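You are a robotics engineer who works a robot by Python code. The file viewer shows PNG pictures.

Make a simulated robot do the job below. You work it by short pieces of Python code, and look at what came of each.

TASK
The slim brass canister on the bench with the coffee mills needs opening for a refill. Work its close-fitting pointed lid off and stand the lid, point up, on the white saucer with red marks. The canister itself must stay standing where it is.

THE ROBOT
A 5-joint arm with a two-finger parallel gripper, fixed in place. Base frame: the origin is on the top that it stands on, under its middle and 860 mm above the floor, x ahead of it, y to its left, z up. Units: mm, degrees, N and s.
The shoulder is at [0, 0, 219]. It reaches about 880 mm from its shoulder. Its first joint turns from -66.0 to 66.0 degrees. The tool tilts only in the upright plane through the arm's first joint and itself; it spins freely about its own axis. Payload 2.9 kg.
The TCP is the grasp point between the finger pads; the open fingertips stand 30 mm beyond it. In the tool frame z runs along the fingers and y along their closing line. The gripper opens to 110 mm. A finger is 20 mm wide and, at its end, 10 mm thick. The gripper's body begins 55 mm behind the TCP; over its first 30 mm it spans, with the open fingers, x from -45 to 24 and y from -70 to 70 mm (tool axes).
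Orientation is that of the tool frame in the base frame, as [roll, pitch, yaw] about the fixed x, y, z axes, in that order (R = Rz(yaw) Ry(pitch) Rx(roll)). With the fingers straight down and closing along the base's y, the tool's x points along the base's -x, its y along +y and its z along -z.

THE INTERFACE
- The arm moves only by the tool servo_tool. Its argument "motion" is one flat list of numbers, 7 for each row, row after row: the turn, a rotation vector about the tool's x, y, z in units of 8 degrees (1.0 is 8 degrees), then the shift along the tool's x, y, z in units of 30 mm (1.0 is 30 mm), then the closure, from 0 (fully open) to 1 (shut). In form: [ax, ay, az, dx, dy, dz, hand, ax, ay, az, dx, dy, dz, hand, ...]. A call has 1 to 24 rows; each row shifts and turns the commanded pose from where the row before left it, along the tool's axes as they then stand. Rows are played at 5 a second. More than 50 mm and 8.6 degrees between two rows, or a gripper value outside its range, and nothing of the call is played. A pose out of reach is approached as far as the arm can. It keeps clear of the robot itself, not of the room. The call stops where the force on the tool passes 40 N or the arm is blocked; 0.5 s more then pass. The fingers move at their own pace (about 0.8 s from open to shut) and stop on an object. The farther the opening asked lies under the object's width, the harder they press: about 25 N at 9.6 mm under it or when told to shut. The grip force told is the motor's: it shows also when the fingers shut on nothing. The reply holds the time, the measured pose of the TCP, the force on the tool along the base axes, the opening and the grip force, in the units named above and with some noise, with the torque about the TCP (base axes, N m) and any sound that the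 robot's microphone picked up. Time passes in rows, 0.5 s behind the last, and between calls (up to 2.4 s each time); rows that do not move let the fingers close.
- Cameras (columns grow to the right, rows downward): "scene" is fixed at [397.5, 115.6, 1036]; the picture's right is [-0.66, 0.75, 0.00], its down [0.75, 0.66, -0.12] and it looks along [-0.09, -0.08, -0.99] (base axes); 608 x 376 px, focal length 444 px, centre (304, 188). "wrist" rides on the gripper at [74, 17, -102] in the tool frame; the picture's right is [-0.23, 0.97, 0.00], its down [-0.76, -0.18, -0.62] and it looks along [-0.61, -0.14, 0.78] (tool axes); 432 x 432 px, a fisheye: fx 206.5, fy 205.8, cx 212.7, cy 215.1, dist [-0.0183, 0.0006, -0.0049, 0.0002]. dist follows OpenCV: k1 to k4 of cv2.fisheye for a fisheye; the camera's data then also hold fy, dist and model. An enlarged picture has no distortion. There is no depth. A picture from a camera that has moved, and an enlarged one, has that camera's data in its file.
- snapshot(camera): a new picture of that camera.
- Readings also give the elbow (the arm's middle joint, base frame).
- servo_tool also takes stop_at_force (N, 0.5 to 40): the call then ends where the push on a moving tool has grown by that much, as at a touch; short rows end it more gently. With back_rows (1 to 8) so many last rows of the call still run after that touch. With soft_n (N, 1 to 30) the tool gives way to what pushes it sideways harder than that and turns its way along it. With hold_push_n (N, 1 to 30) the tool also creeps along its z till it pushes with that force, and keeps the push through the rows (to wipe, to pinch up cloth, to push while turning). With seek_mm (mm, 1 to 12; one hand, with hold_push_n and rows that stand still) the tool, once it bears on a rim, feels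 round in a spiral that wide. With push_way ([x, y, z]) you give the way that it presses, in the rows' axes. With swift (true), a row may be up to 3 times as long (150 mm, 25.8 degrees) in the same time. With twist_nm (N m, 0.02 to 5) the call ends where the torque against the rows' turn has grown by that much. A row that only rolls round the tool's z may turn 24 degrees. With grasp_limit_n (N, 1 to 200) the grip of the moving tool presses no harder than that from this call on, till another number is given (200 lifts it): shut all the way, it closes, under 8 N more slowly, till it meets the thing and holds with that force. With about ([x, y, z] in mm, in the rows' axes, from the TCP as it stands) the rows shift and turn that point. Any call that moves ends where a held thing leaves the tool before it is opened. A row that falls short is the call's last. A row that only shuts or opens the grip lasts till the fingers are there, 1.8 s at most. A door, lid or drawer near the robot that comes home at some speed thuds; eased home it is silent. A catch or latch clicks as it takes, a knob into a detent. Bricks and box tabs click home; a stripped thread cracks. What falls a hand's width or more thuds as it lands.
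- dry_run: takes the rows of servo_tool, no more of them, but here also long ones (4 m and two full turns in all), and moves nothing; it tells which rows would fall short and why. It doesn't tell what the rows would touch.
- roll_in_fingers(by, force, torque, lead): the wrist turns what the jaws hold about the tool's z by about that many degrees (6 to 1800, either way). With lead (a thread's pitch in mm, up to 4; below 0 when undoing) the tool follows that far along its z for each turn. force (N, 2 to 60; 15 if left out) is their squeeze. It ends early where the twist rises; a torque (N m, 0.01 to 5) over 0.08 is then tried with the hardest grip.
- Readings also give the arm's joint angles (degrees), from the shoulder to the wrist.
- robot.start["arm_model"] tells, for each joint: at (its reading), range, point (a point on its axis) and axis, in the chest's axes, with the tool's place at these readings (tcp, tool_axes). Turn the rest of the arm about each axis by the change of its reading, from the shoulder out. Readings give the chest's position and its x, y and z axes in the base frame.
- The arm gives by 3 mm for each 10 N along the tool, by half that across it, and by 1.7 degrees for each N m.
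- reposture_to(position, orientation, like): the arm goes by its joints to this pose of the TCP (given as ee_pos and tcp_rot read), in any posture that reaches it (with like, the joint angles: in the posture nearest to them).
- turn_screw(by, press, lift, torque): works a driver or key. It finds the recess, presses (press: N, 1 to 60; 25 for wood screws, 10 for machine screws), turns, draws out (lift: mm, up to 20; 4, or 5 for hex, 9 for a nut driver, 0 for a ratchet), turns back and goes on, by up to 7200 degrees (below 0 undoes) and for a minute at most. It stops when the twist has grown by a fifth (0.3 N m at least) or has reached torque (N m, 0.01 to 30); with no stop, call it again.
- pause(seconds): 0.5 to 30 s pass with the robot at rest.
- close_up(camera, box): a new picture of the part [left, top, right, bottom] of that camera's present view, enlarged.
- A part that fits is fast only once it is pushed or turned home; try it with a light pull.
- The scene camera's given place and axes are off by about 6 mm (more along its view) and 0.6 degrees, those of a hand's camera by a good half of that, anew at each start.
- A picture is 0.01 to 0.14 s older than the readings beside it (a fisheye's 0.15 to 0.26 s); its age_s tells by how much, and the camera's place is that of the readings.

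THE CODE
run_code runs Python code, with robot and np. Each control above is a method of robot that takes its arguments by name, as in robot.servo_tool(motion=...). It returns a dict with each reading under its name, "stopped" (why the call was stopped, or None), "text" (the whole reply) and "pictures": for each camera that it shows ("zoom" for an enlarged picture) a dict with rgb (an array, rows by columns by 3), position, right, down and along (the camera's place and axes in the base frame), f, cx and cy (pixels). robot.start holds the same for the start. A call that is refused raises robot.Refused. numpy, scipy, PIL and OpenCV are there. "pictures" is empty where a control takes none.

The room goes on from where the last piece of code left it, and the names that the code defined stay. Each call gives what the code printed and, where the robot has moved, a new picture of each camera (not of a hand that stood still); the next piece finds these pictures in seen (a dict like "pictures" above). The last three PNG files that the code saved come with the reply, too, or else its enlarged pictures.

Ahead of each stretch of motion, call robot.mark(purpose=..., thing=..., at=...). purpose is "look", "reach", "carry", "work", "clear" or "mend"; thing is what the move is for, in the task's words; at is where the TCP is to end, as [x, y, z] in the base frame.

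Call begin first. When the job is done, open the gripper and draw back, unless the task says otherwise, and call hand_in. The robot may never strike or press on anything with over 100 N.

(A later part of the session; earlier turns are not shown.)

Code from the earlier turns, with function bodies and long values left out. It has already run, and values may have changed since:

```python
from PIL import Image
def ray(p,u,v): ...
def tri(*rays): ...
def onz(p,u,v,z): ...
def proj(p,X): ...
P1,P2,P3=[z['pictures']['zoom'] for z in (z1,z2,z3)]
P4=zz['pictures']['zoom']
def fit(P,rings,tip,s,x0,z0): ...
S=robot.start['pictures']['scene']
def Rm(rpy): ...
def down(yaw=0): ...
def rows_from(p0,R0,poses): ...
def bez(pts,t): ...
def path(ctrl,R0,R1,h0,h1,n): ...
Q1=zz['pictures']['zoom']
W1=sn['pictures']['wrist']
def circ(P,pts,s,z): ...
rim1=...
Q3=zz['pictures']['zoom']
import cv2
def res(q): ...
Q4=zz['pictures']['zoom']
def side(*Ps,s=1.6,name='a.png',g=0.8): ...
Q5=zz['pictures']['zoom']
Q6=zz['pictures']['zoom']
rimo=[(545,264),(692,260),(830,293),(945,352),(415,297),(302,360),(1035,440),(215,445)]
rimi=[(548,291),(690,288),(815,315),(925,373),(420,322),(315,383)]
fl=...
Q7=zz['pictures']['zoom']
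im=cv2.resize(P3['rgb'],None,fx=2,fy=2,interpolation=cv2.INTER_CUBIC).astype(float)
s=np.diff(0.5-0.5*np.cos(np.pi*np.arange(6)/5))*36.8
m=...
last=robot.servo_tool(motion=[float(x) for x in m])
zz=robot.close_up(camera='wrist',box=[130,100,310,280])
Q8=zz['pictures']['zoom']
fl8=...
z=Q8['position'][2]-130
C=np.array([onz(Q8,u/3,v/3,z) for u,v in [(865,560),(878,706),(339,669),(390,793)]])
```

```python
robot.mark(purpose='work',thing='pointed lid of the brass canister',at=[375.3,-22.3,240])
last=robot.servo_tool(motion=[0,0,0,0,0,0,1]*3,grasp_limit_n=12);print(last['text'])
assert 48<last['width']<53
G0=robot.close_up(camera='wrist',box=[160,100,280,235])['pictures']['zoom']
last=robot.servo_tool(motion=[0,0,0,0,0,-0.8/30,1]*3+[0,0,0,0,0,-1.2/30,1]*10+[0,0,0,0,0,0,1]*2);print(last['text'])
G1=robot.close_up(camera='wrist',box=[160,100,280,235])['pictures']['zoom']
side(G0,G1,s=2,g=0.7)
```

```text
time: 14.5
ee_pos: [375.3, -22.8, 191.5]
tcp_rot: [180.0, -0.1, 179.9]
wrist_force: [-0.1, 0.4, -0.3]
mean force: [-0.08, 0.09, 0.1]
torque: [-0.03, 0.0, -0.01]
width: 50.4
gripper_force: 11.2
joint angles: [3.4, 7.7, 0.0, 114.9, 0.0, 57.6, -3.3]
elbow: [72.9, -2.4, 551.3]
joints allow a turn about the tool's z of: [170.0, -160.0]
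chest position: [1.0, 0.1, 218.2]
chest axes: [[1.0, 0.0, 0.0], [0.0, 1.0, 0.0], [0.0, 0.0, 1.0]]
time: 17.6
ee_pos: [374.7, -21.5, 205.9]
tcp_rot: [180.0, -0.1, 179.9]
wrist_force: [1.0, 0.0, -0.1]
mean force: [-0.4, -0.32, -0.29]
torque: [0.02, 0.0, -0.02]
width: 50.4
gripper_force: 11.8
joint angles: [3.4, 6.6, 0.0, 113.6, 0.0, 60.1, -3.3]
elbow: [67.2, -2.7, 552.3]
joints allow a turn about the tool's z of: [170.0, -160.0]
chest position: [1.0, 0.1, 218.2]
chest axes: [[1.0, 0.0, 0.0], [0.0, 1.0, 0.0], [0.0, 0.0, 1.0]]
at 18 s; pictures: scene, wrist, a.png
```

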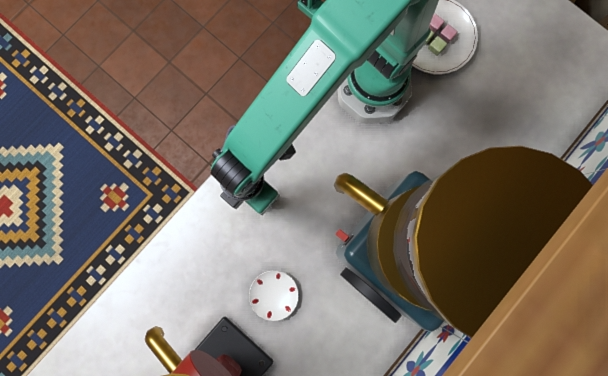

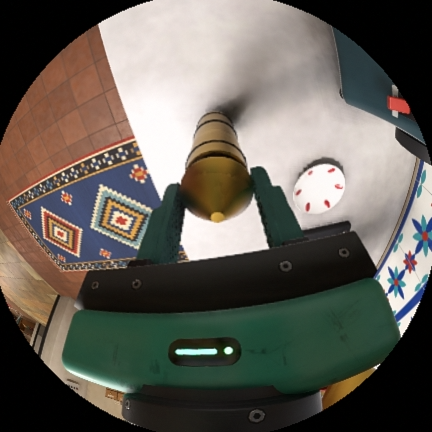

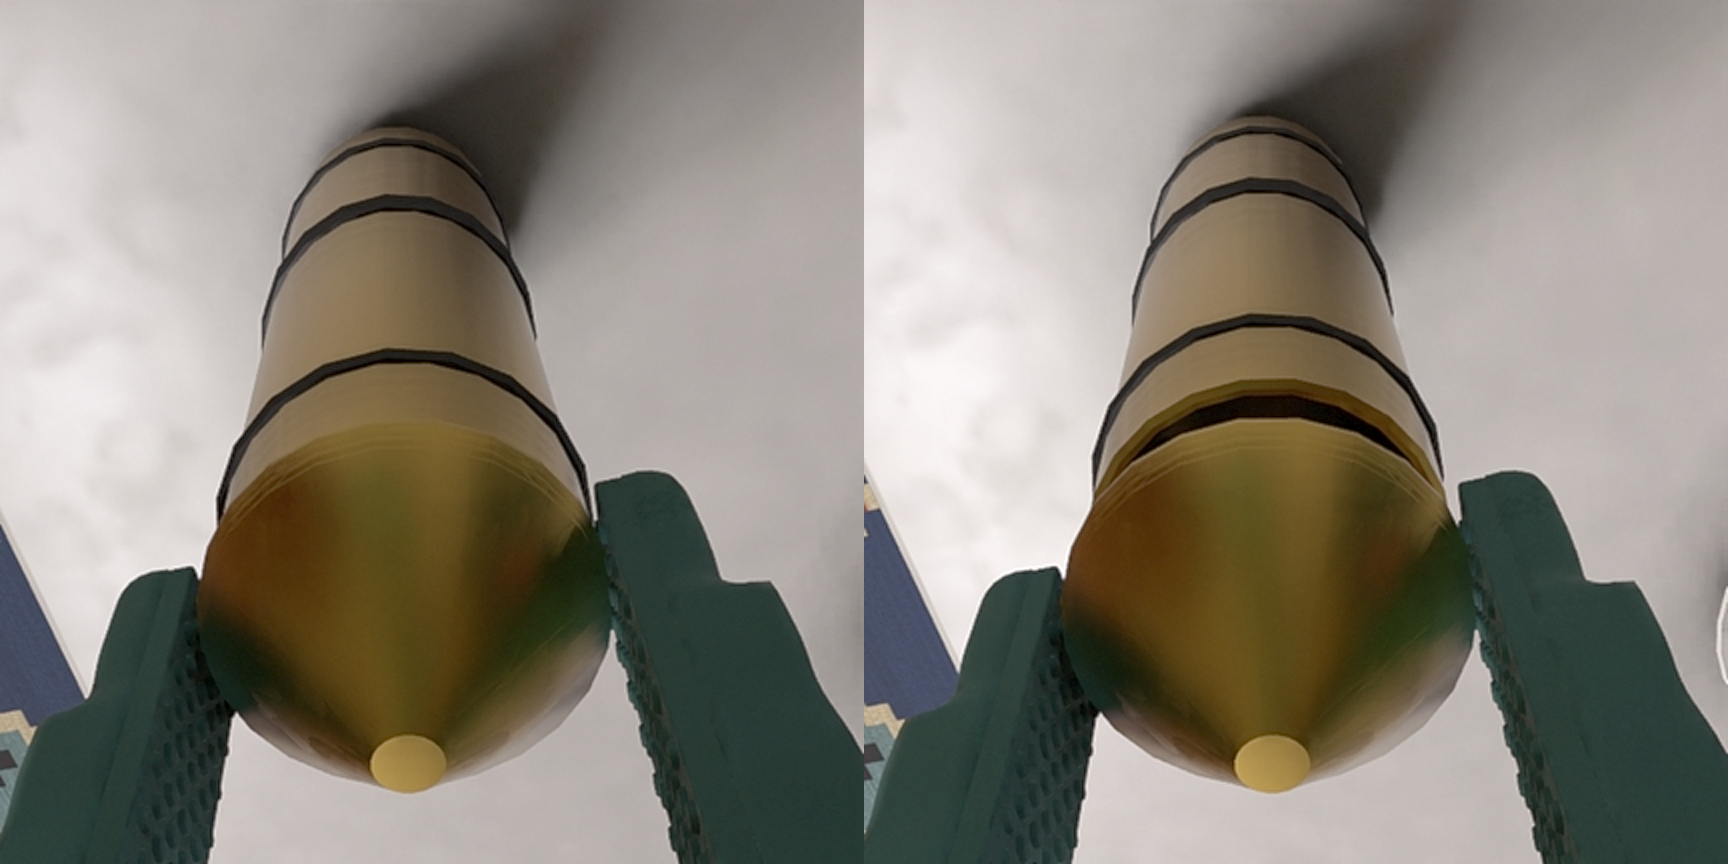

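```python
G2=robot.close_up(camera='wrist',box=[185,135,250,185])['pictures']['zoom'];side(G2,s=3,g=0.45);print(G2['position'])
G3=robot.close_up(camera='wrist',box=[200,142,234,168])['pictures']['zoom'];side(G3,s=2.5,g=0.4,name='b.png')
```

```text
[302.5  -5.4 309.3]
at 18 s; pictures: a.png, b.png
```

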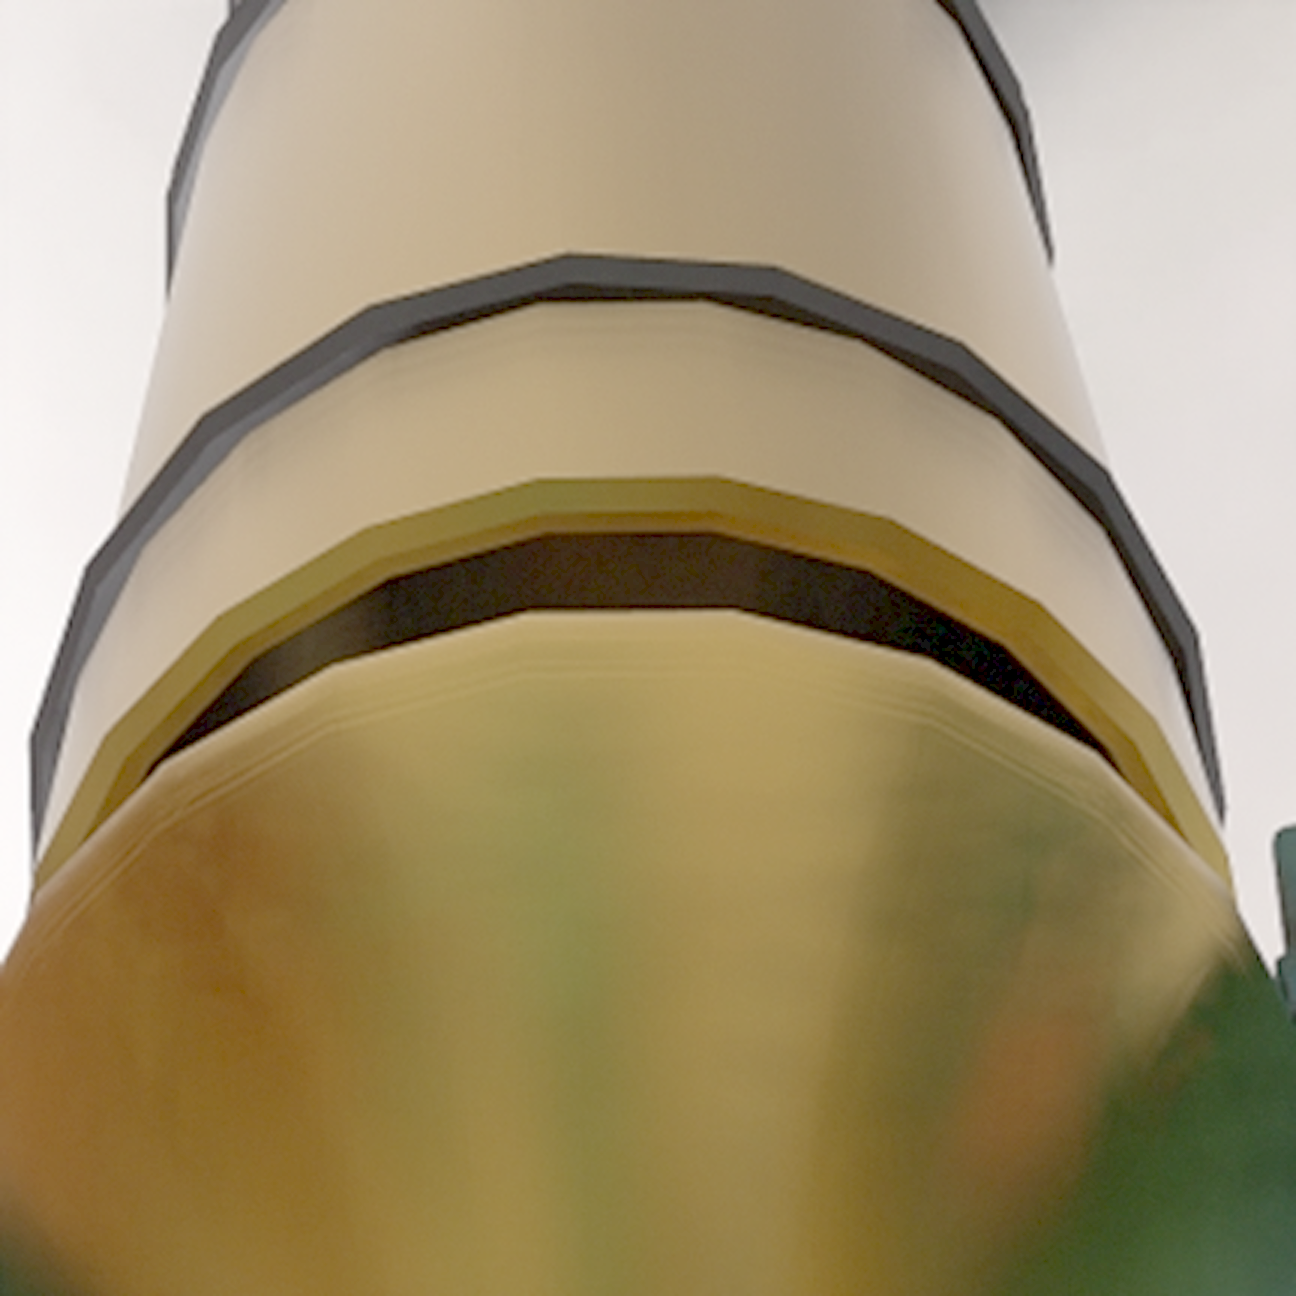

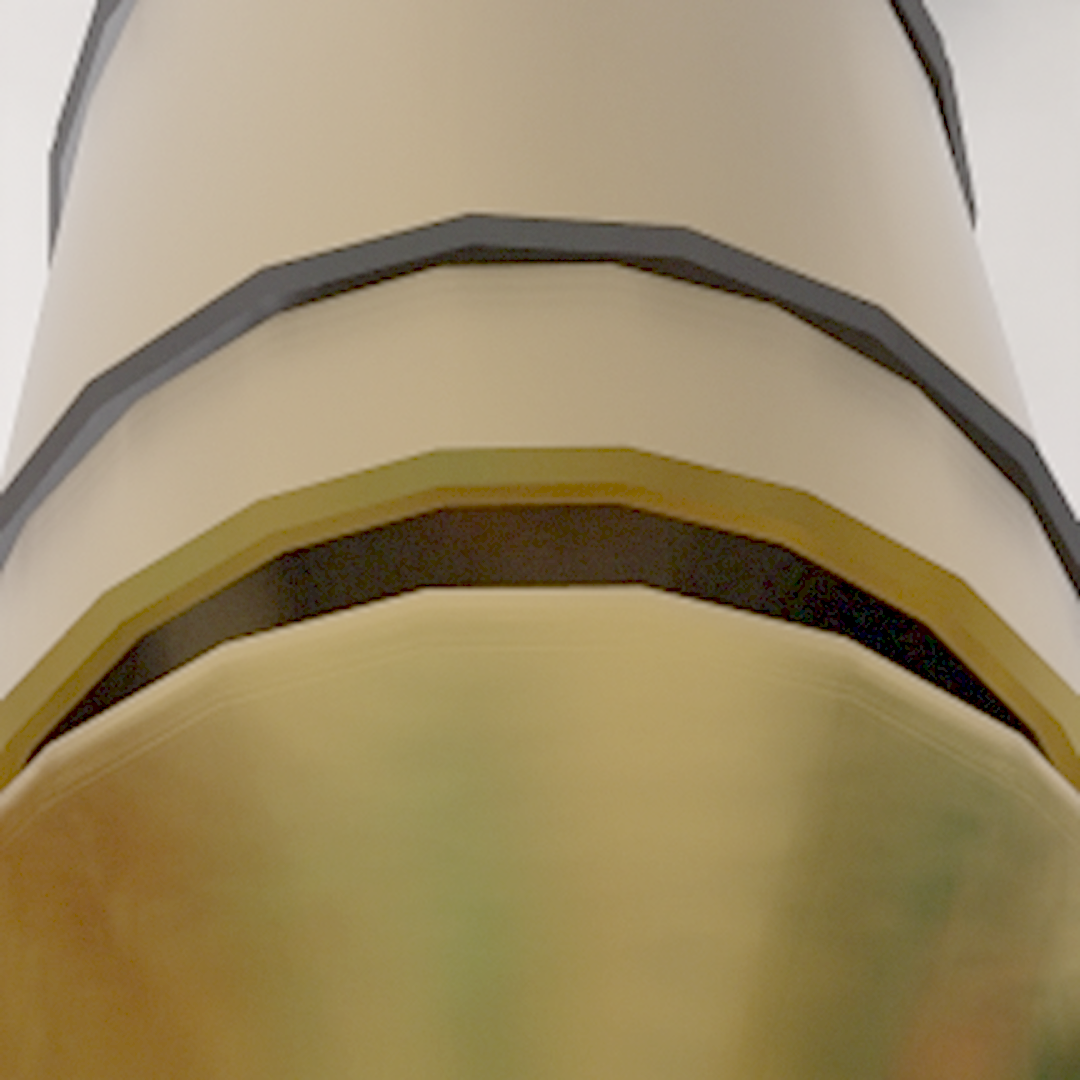

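```python
last=robot.servo_tool(motion=[0,0,0,0,0,-1.5/30,1]*4+[0,0,0,0,0,-2.5/30,1]*8);print(last['text'])
G4=robot.close_up(camera='wrist',box=[160,100,280,235])['pictures']['zoom']
side(G1,G4,s=2,g=0.7)
G5=robot.close_up(camera='wrist',box=[185,125,250,175])['pictures']['zoom'];side(G5,s=3,g=0.45,name='b.png');print(G5['position'])
G6=robot.close_up(camera='scene',box=[215,160,305,235])['pictures']['zoom'];side(G6,s=2,g=0.8,name='c.png')
```

```text
time: 20.4
ee_pos: [374.8, -21.1, 233.7]
tcp_rot: [180.0, -0.1, 179.9]
wrist_force: [0.0, -0.5, 0.0]
torque: [-0.02, 0.01, -0.02]
width: 50.4
gripper_force: 12.1
joint angles: [3.3, 4.8, 0.0, 111.0, 0.0, 64.4, -3.2]
elbow: [59.8, -0.8, 554.2]
joints allow a turn about the tool's z of: [170.0, -160.0]
chest position: [1.0, 0.1, 218.2]
chest axes: [[1.0, 0.0, 0.0], [0.0, 1.0, 0.0], [0.0, 0.0, 1.0]]
[302.8  -5.3 335.2]
at 20 s; pictures: scene, wrist, a.png, b.png, c.png
```

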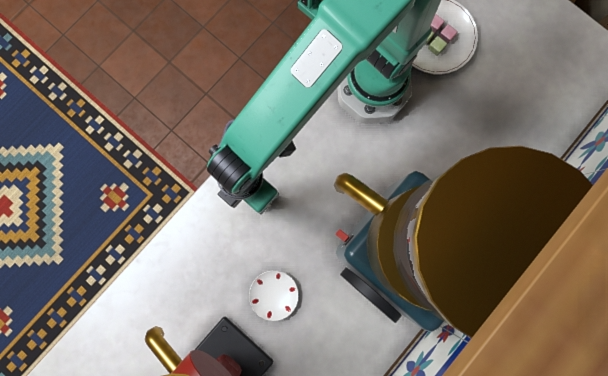

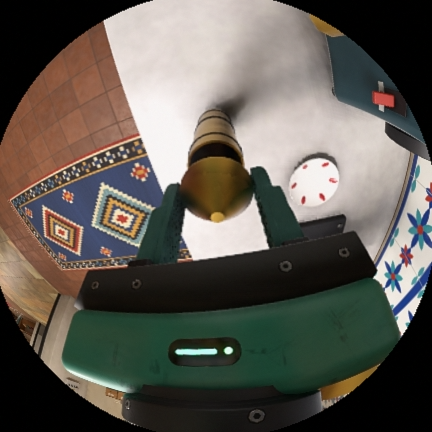

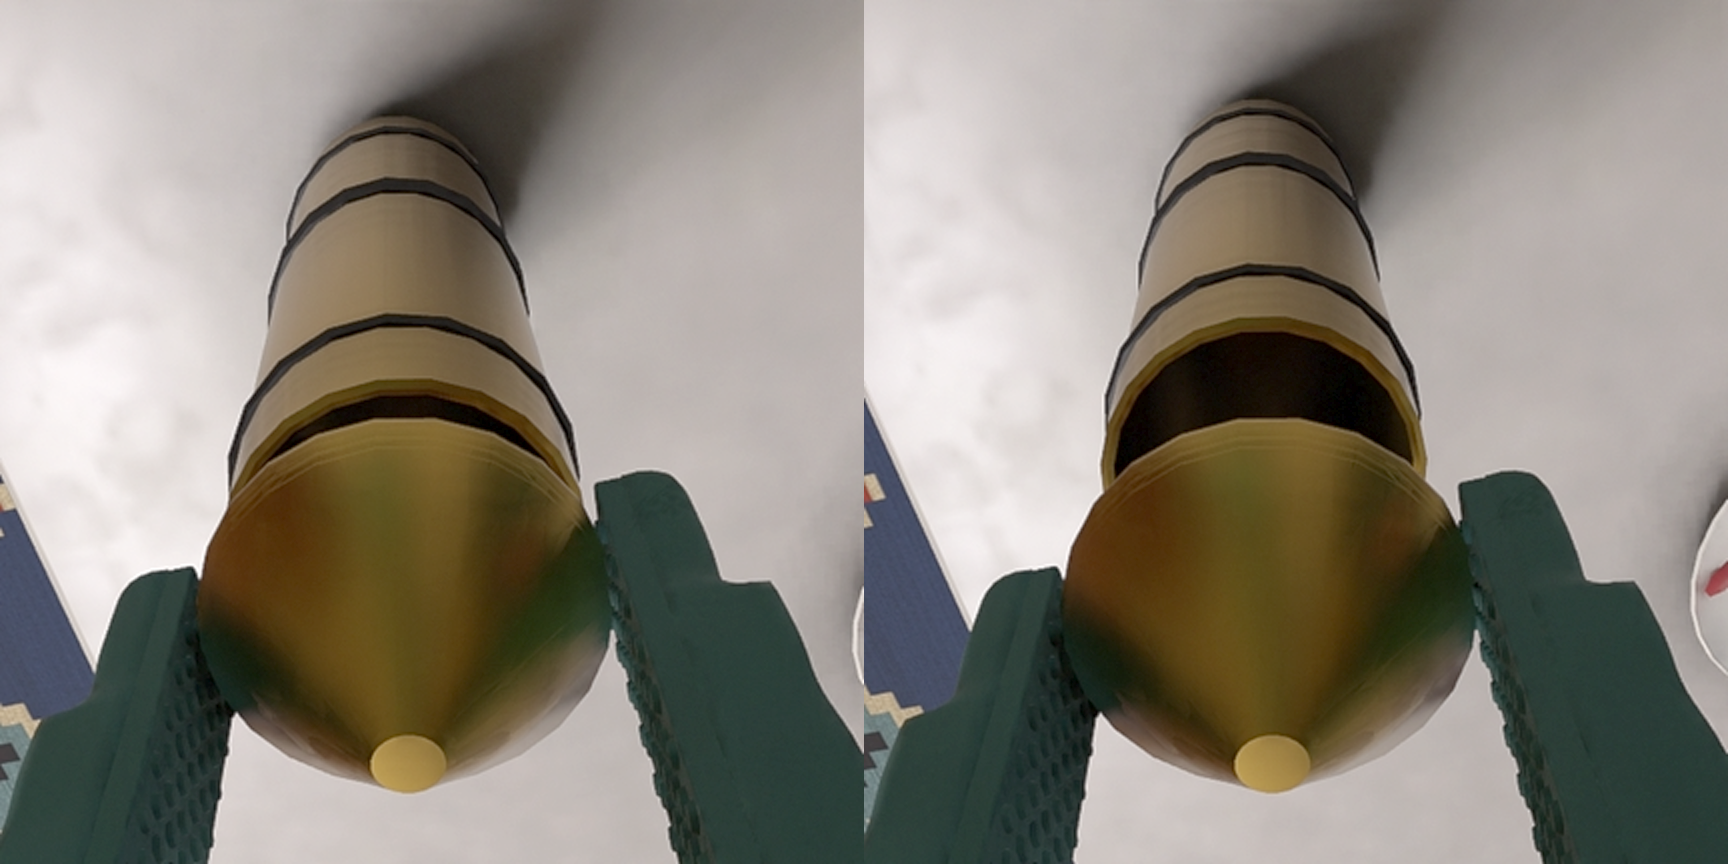

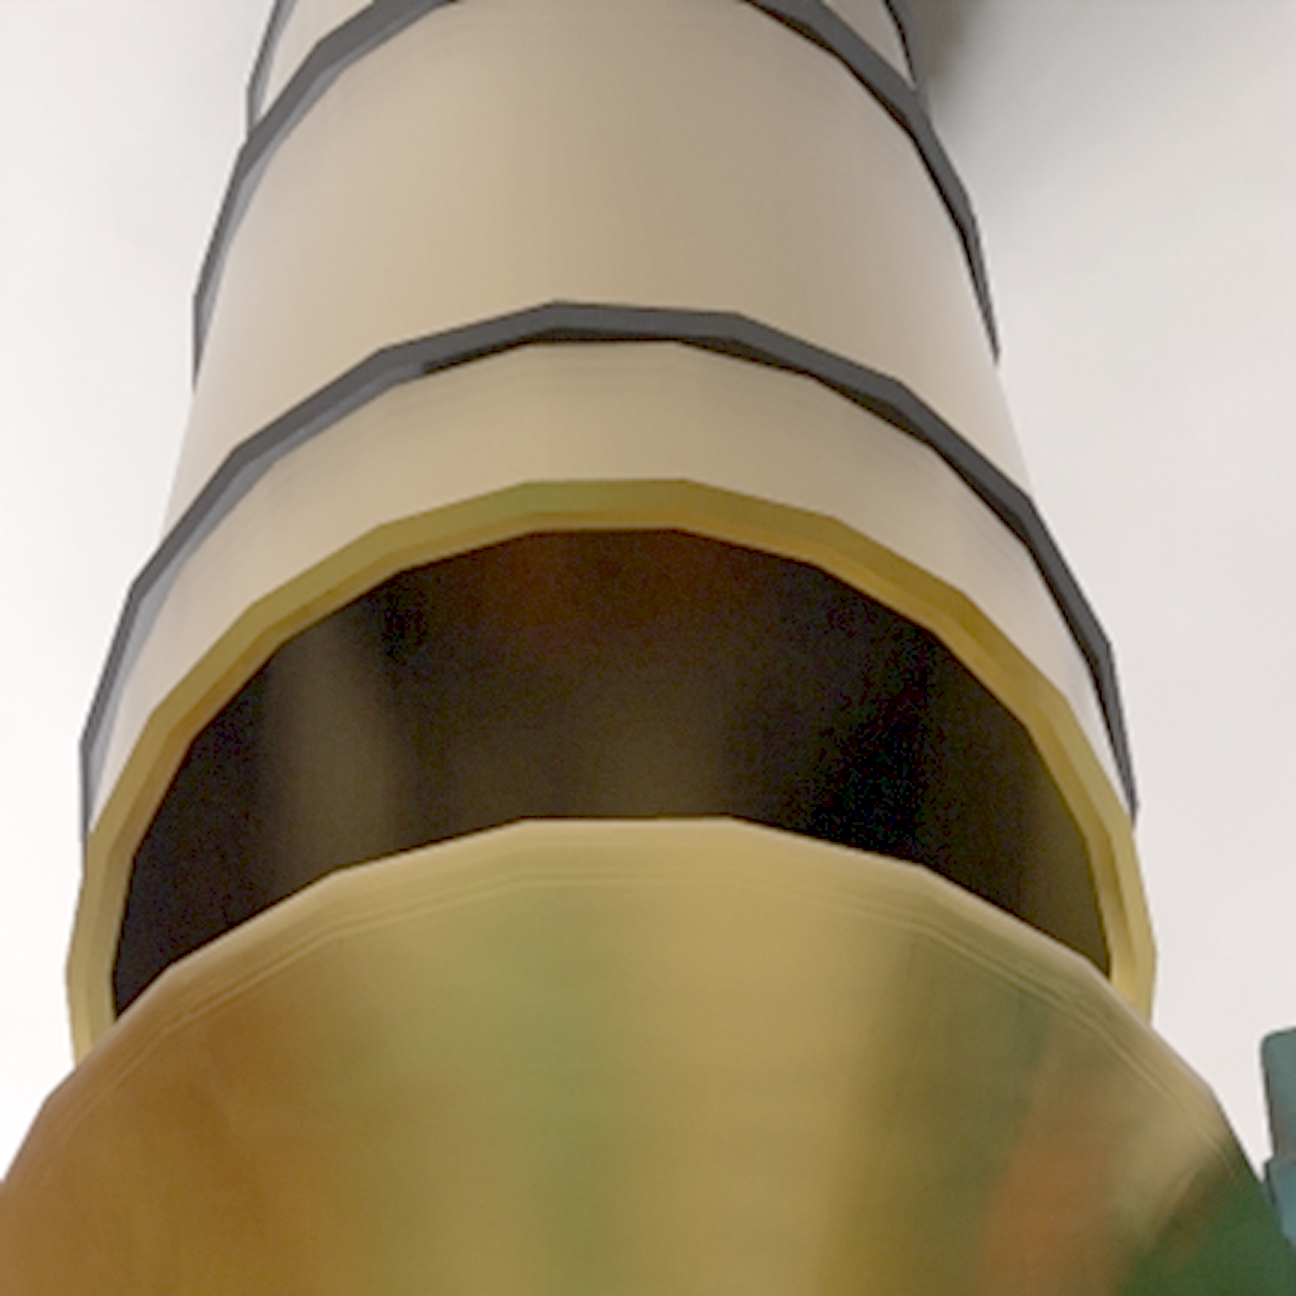

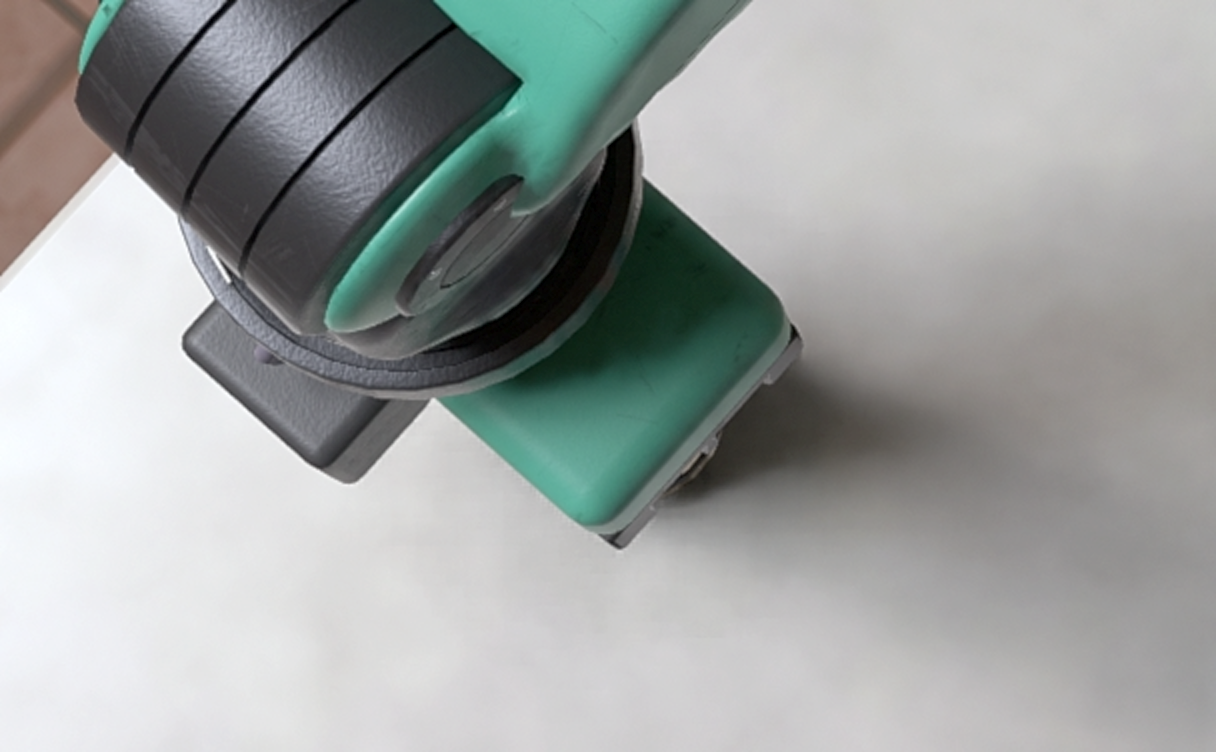

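```python
H1=robot.close_up(camera='wrist',box=[280,145,350,215])['pictures']['zoom'];side(H1,s=2,g=1.5,name='a.png')
W2=robot.snapshot(camera='wrist')['pictures']['wrist'];side(W2,s=3,g=0.8,name='b.png')
H2=robot.close_up(camera='scene',box=[130,160,430,376])['pictures']['zoom'];side(H2,s=2,g=0.8,name='c.png')
W0=robot.start['pictures']['wrist']
Sc=dict(S);Sc['position']=S['position']+np.array([-16,1,0])
print('switch',tri(ray(Sc,342,235),ray(W0,1162/3,335/3),ray(W1,1117/3,277/3)))
print('spout',tri(ray(Sc,340,184),ray(W0,1097/3,228/3)))
print('wheel',tri(ray(Sc,343,271),ray(W0,1165/3,378/3),ray(W1,1135/3,365/3)))
print('base corner',onz(W1,990/3,285/3,0),onz(Sc,337,252,0))
print('plate',onz(Sc,225,317,12),onz(Sc,273,361,12))
```

```text
switch (array([326.79331355, 164.58438969, 162.73428341]), [np.float64(2.456638368087786), np.float64(0.9598975131649188), np.float64(2.6320971358370646)])
spout (array([251.10263451,  96.68307943, 164.7467076 ]), [np.float64(0.17795584069367396), np.float64(0.17795584069369905)])
wheel (array([376.08814127, 216.43924693, 118.62312539]), [np.float64(0.862129753830654), np.float64(1.254020721228014), np.float64(1.6478779222748636)])
base corner [358.16341655 198.49194617   0.        ] [350.96010591 191.16621169   0.        ]
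plate [626.62848513  96.26459265  12.        ] [626.22045127 240.48785918  12.        ]
at 20 s; pictures: a.png, b.png, c.png
```

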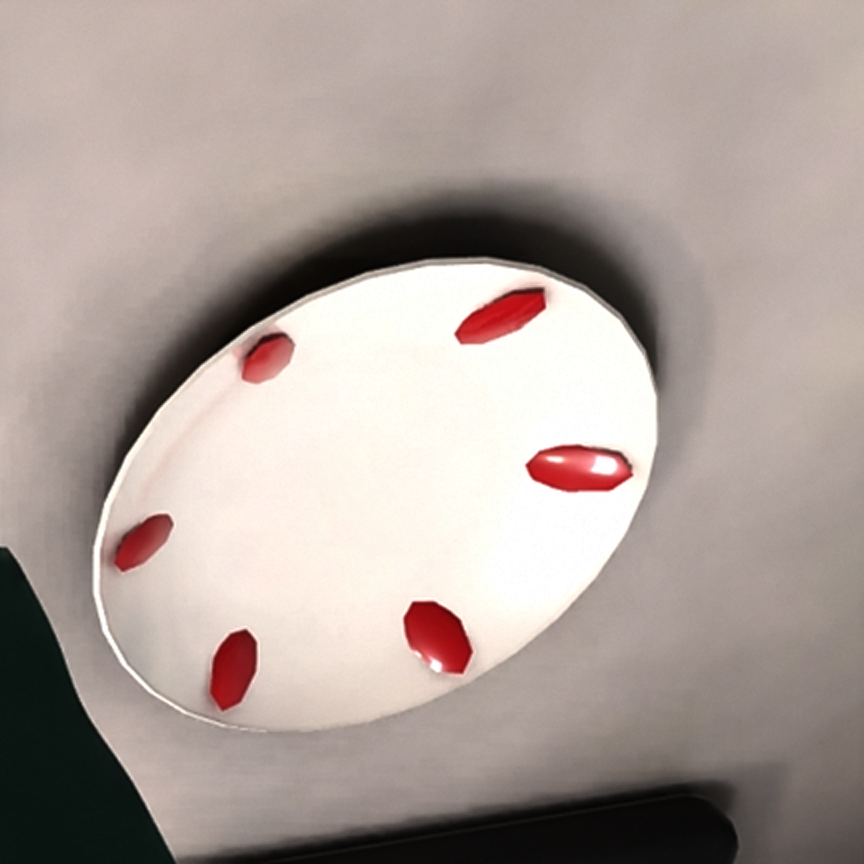

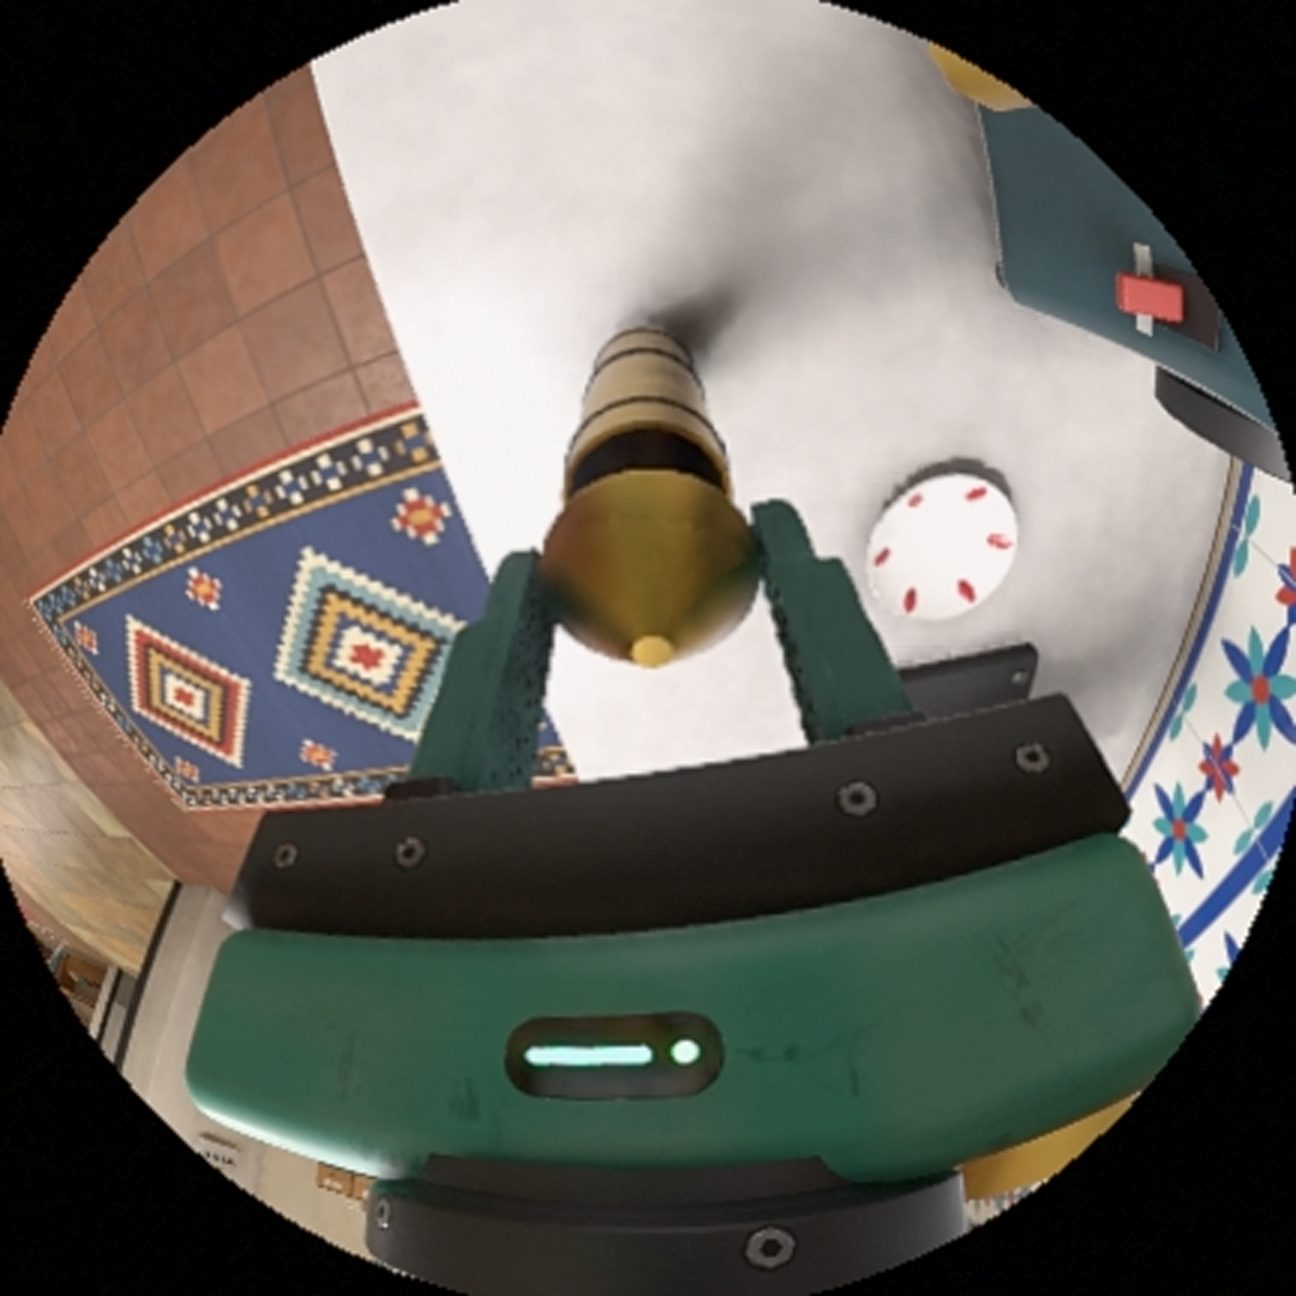

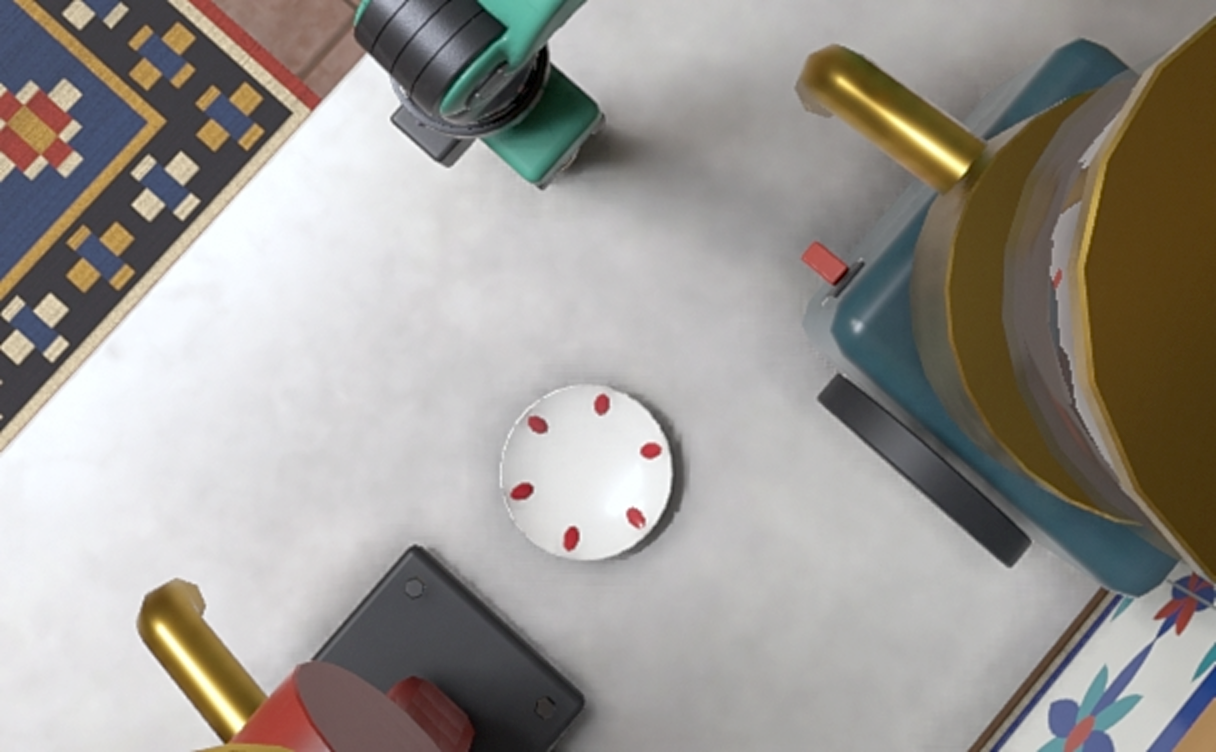

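```python
rim3=[(93,570),(105,490),(150,412),(220,347),(300,297),(400,265),(490,257),(580,280),(640,340),(658,415),(640,505),(595,580),(520,652),(440,697),(340,727),(250,730),(170,708),(110,650)]
for z in (12,16): print(circ(H1,rim3,2,z))
cur=np.array([374.8,-21.5,232.6])
tgt=np.array([514.3,143.5,55.])
ps=path([cur,[470,92,242],[514.3,143.5,190],tgt],down(0),down(18),1,1,17)
m=rows_from(cur,down(0),ps)
print(robot.dry_run(motion=m)['text'])
robot.mark(purpose='carry',thing='pointed lid, to the white saucer with red marks',at=[514.3,143.5,35])
last=robot.servo_tool(motion=m);print(last['text']);cur=tgt
K1=robot.close_up(camera='wrist',box=[120,85,320,255])['pictures']['zoom'];side(K1,s=3,g=1.2);print(K1['position'])
```

```text
(array([522.2, 148. ,  56.3]), np.float64(0.72))
(array([519.5, 146.1,  55.6]), np.float64(0.71))
every row is in reach
time: 24.2
ee_pos: [513.7, 143.2, 54.9]
tcp_rot: [180.0, 0.0, -162.0]
wrist_force: [-0.2, -0.3, -0.3]
torque: [-0.02, -0.02, 0.02]
width: 50.4
gripper_force: 11.4
joint angles: [-15.6, 42.8, 0.0, 86.6, 0.0, 50.5, -2.3]
elbow: [241.1, 67.9, 450.0]
joints allow a turn about the tool's z of: [170.0, -170.0]
chest position: [1.0, 0.1, 218.2]
chest axes: [[1.0, 0.0, 0.0], [0.0, 1.0, 0.0], [0.0, 0.0, 1.0]]
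[439.7 136.5 157.4]
at 24 s; pictures: scene, wrist, a.png
```

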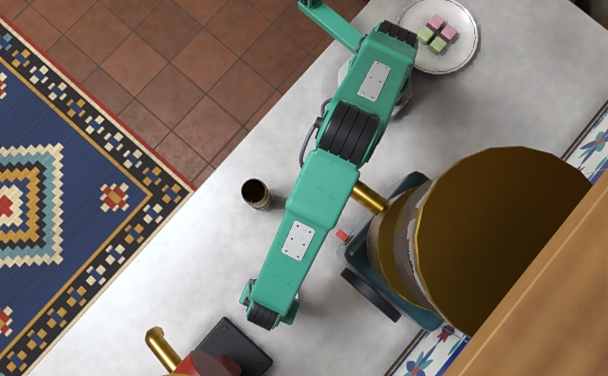

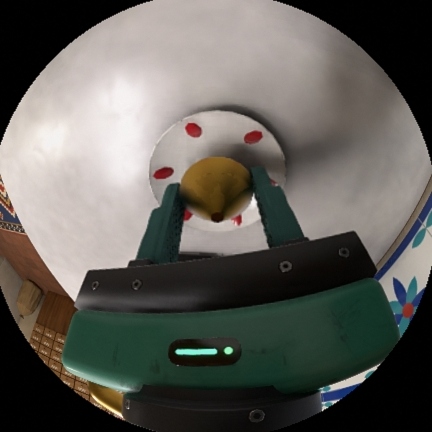

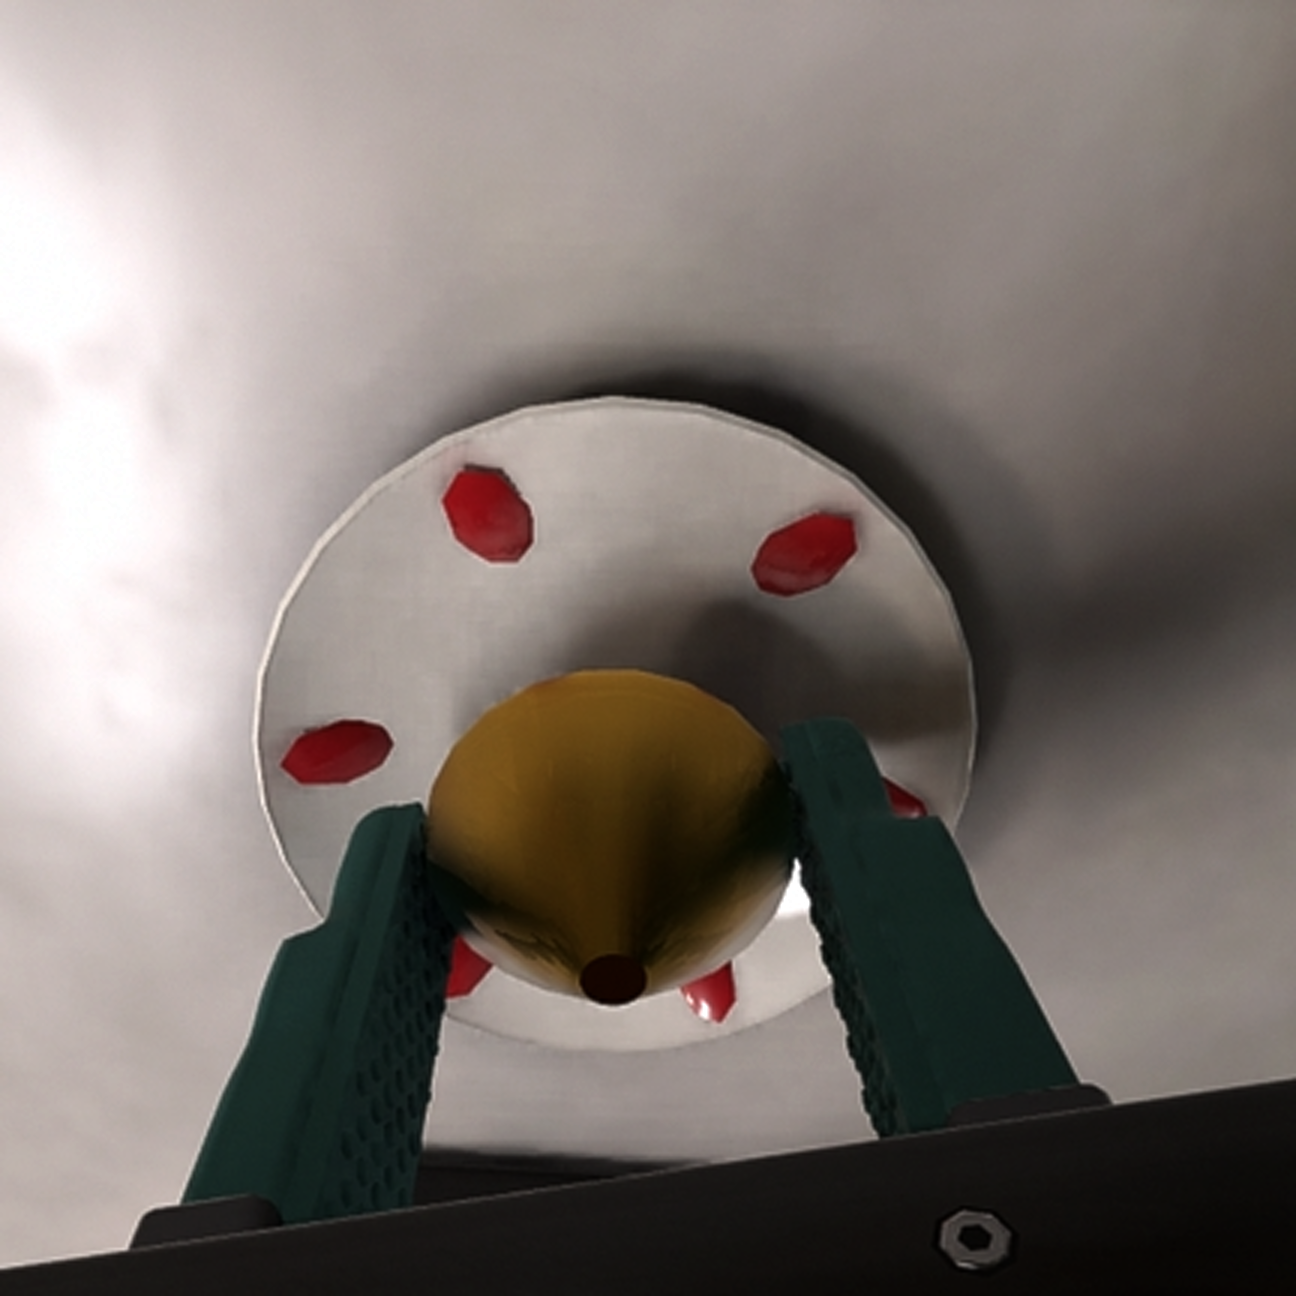

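```python
rim4=[(615,396),(525,407),(440,438),(365,487),(310,548),(270,630),(252,735),(262,810),(290,880),(700,404),(790,437),(865,487),(925,555),(963,640),(977,720),(968,800),(820,990),(740,1030),(620,1051),(520,1041),(460,1021)]
for z in (12,14,16,18,20): print(z,circ(K1,rim4,3,z),circ(H1,rim3,2,z)[0],circ(P2,rim1,1,z)[0])
lid=[(590,668),(640,669),(690,683),(735,710),(772,748),(535,683),(490,708),(452,746),(430,795),(426,835),(795,865),(775,915)]
print(circ(K1,lid,3,K1['position'][2]-121.5))
```

```text
12 (array([519.6, 146.9,  56.7]), np.float64(0.68)) [522.2 148.   56.3] [518.4 148.6  55.4]
14 (array([518.5, 146.8,  56. ]), np.float64(0.67)) [520.9 147.   55.9] [517.4 147.2  55.2]
16 (array([517.4, 146.6,  55.2]), np.float64(0.67)) [519.5 146.1  55.6] [516.3 145.9  55. ]
18 (array([516.3, 146.5,  54.4]), np.float64(0.66)) [518.1 145.1  55.2] [515.2 144.5  54.8]
20 (array([515.2, 146.3,  53.6]), np.float64(0.65)) [516.8 144.2  54.9] [514.1 143.1  54.6]
(array([515.1, 146. ,  26.1]), np.float64(0.43))
at 24 s; pictures: none, as the robot has not moved
```

```python
D=down(18)
ps=[(cur+[1,0.25,-3],D,1),(cur+[2,0.5,-7],D,1),(cur+[2.5,0.6,-11],D,1),(cur+[2.5,0.6,-14],D,1)]
ps+=[(cur+[2.5,0.6,-14-i],D,1) for i in range(1,15)]
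last=robot.servo_tool(motion=rows_from(cur,D,ps),stop_at_force=2.0);print(last['text'])
K2=robot.close_up(camera='wrist',box=[120,85,320,255])['pictures']['zoom'];side(K2,s=3,g=0.8);print(K2['position'])
```

```text
time: 26.6
ee_pos: [517.7, 143.3, 39.9]
tcp_rot: [180.0, -0.1, -162.0]
wrist_force: [0.3, 0.7, 0.2]
torque: [0.0, 0.01, 0.0]
width: 50.4
gripper_force: 11.6
joint angles: [-15.5, 44.7, 0.0, 86.2, 0.0, 49.1, -2.3]
elbow: [248.8, 69.5, 439.2]
joints allow a turn about the tool's z of: [170.0, -170.0]
chest position: [1.0, 0.1, 218.2]
chest axes: [[1.0, 0.0, 0.0], [0.0, 1.0, 0.0], [0.0, 0.0, 1.0]]
stopped in row 10: the force on the tool changed by as much as was asked; the commanded pose now lies on the row's line, as far along as the tool got
[442.4 137.  141.8]
at 27 s; pictures: scene, wrist, a.png
```

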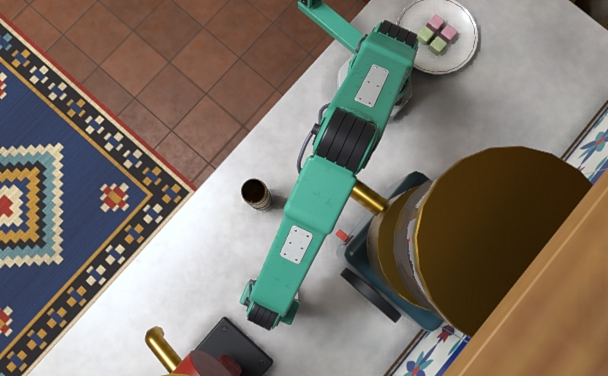

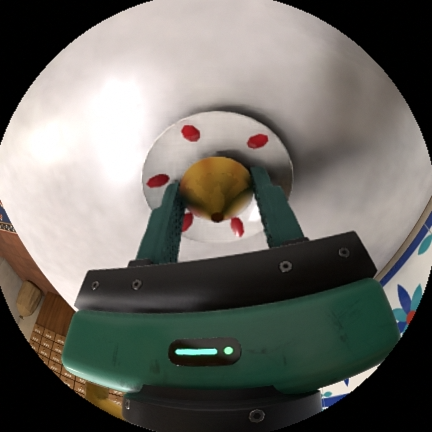

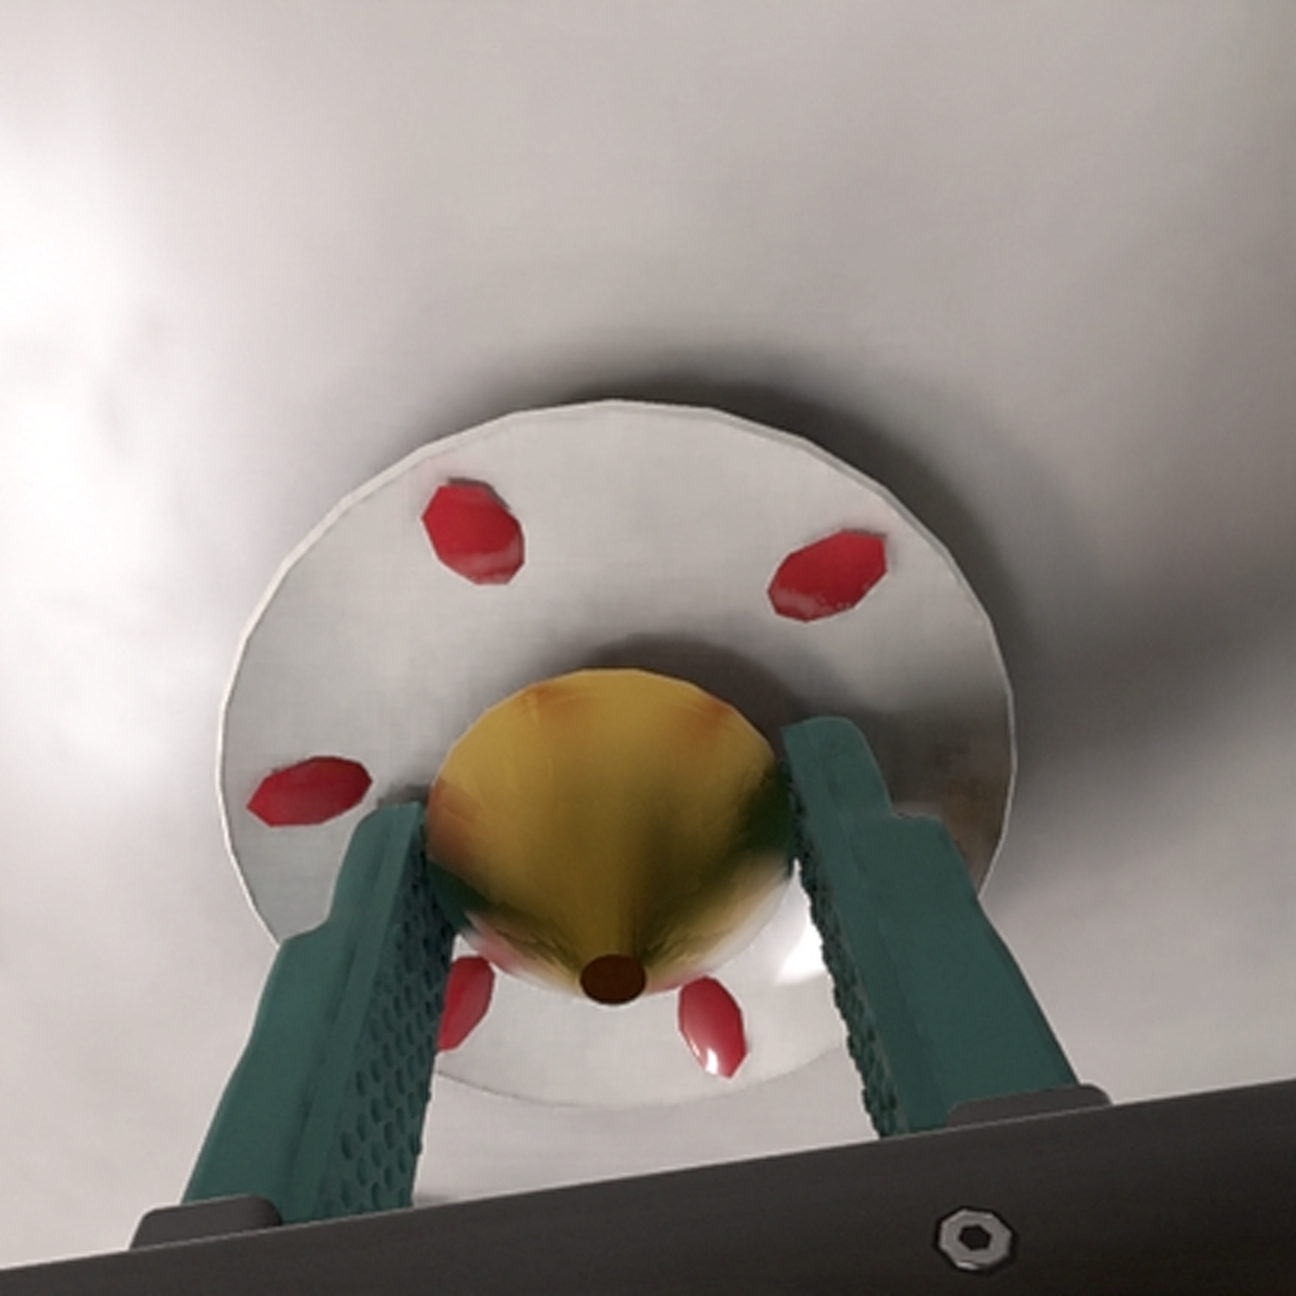

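```python
K3=robot.close_up(camera='wrist',box=[155,130,285,240])['pictures']['zoom'];side(K3,s=3,g=0.7)
rim5=[(615,399),(515,411),(422,446),(343,500),(280,570),(236,660),(216,770),(228,850),(262,925),(710,407),(805,440),(888,490),(952,555),(997,640),(1016,735),(1008,830),(830,1050),(740,1090),(620,1108),(520,1100)]
for z in (14,16): print(z,circ(K2,rim5,3,z))
print(circ(K2,lid,3,K2['position'][2]-121.5))
# heights of the inner and outer ends of the marks
for n,a,b in [('m1 in',(497,584),(280,376)),('m2 in',(778,607),(457,340)),('m2 out',(884,538),(544,291)),('m6 in',(372,780),(171,518)),('m6 out',(247,804),(118,568))]:
    X,e=tri(ray(K2,a[0]/3,a[1]/3),ray(H1,b[0]/2,b[1]/2));print(n,X.round(1),np.hypot(X[0]-518,X[1]-146.6).round(1),np.round(e,1))
```

```text
14 (array([519.9, 147.1,  56.7]), np.float64(0.41))
16 (array([518.7, 146.9,  55.8]), np.float64(0.4))
(array([517.9, 146.3,  26.1]), np.float64(0.43))
m1 in [486.  128.8  10.2] 36.7 [0. 0.]
m2 in [488.6 165.7   4.3] 35.1 [0.9 0.9]
m2 out [475.  173.8  17.3] 50.8 [0.6 0.6]
m6 in [518.  110.5   4.9] 36.1 [0.2 0.2]
m6 out [517.4  95.4  18.1] 51.2 [1.2 1.2]
at 27 s; pictures: a.png
```

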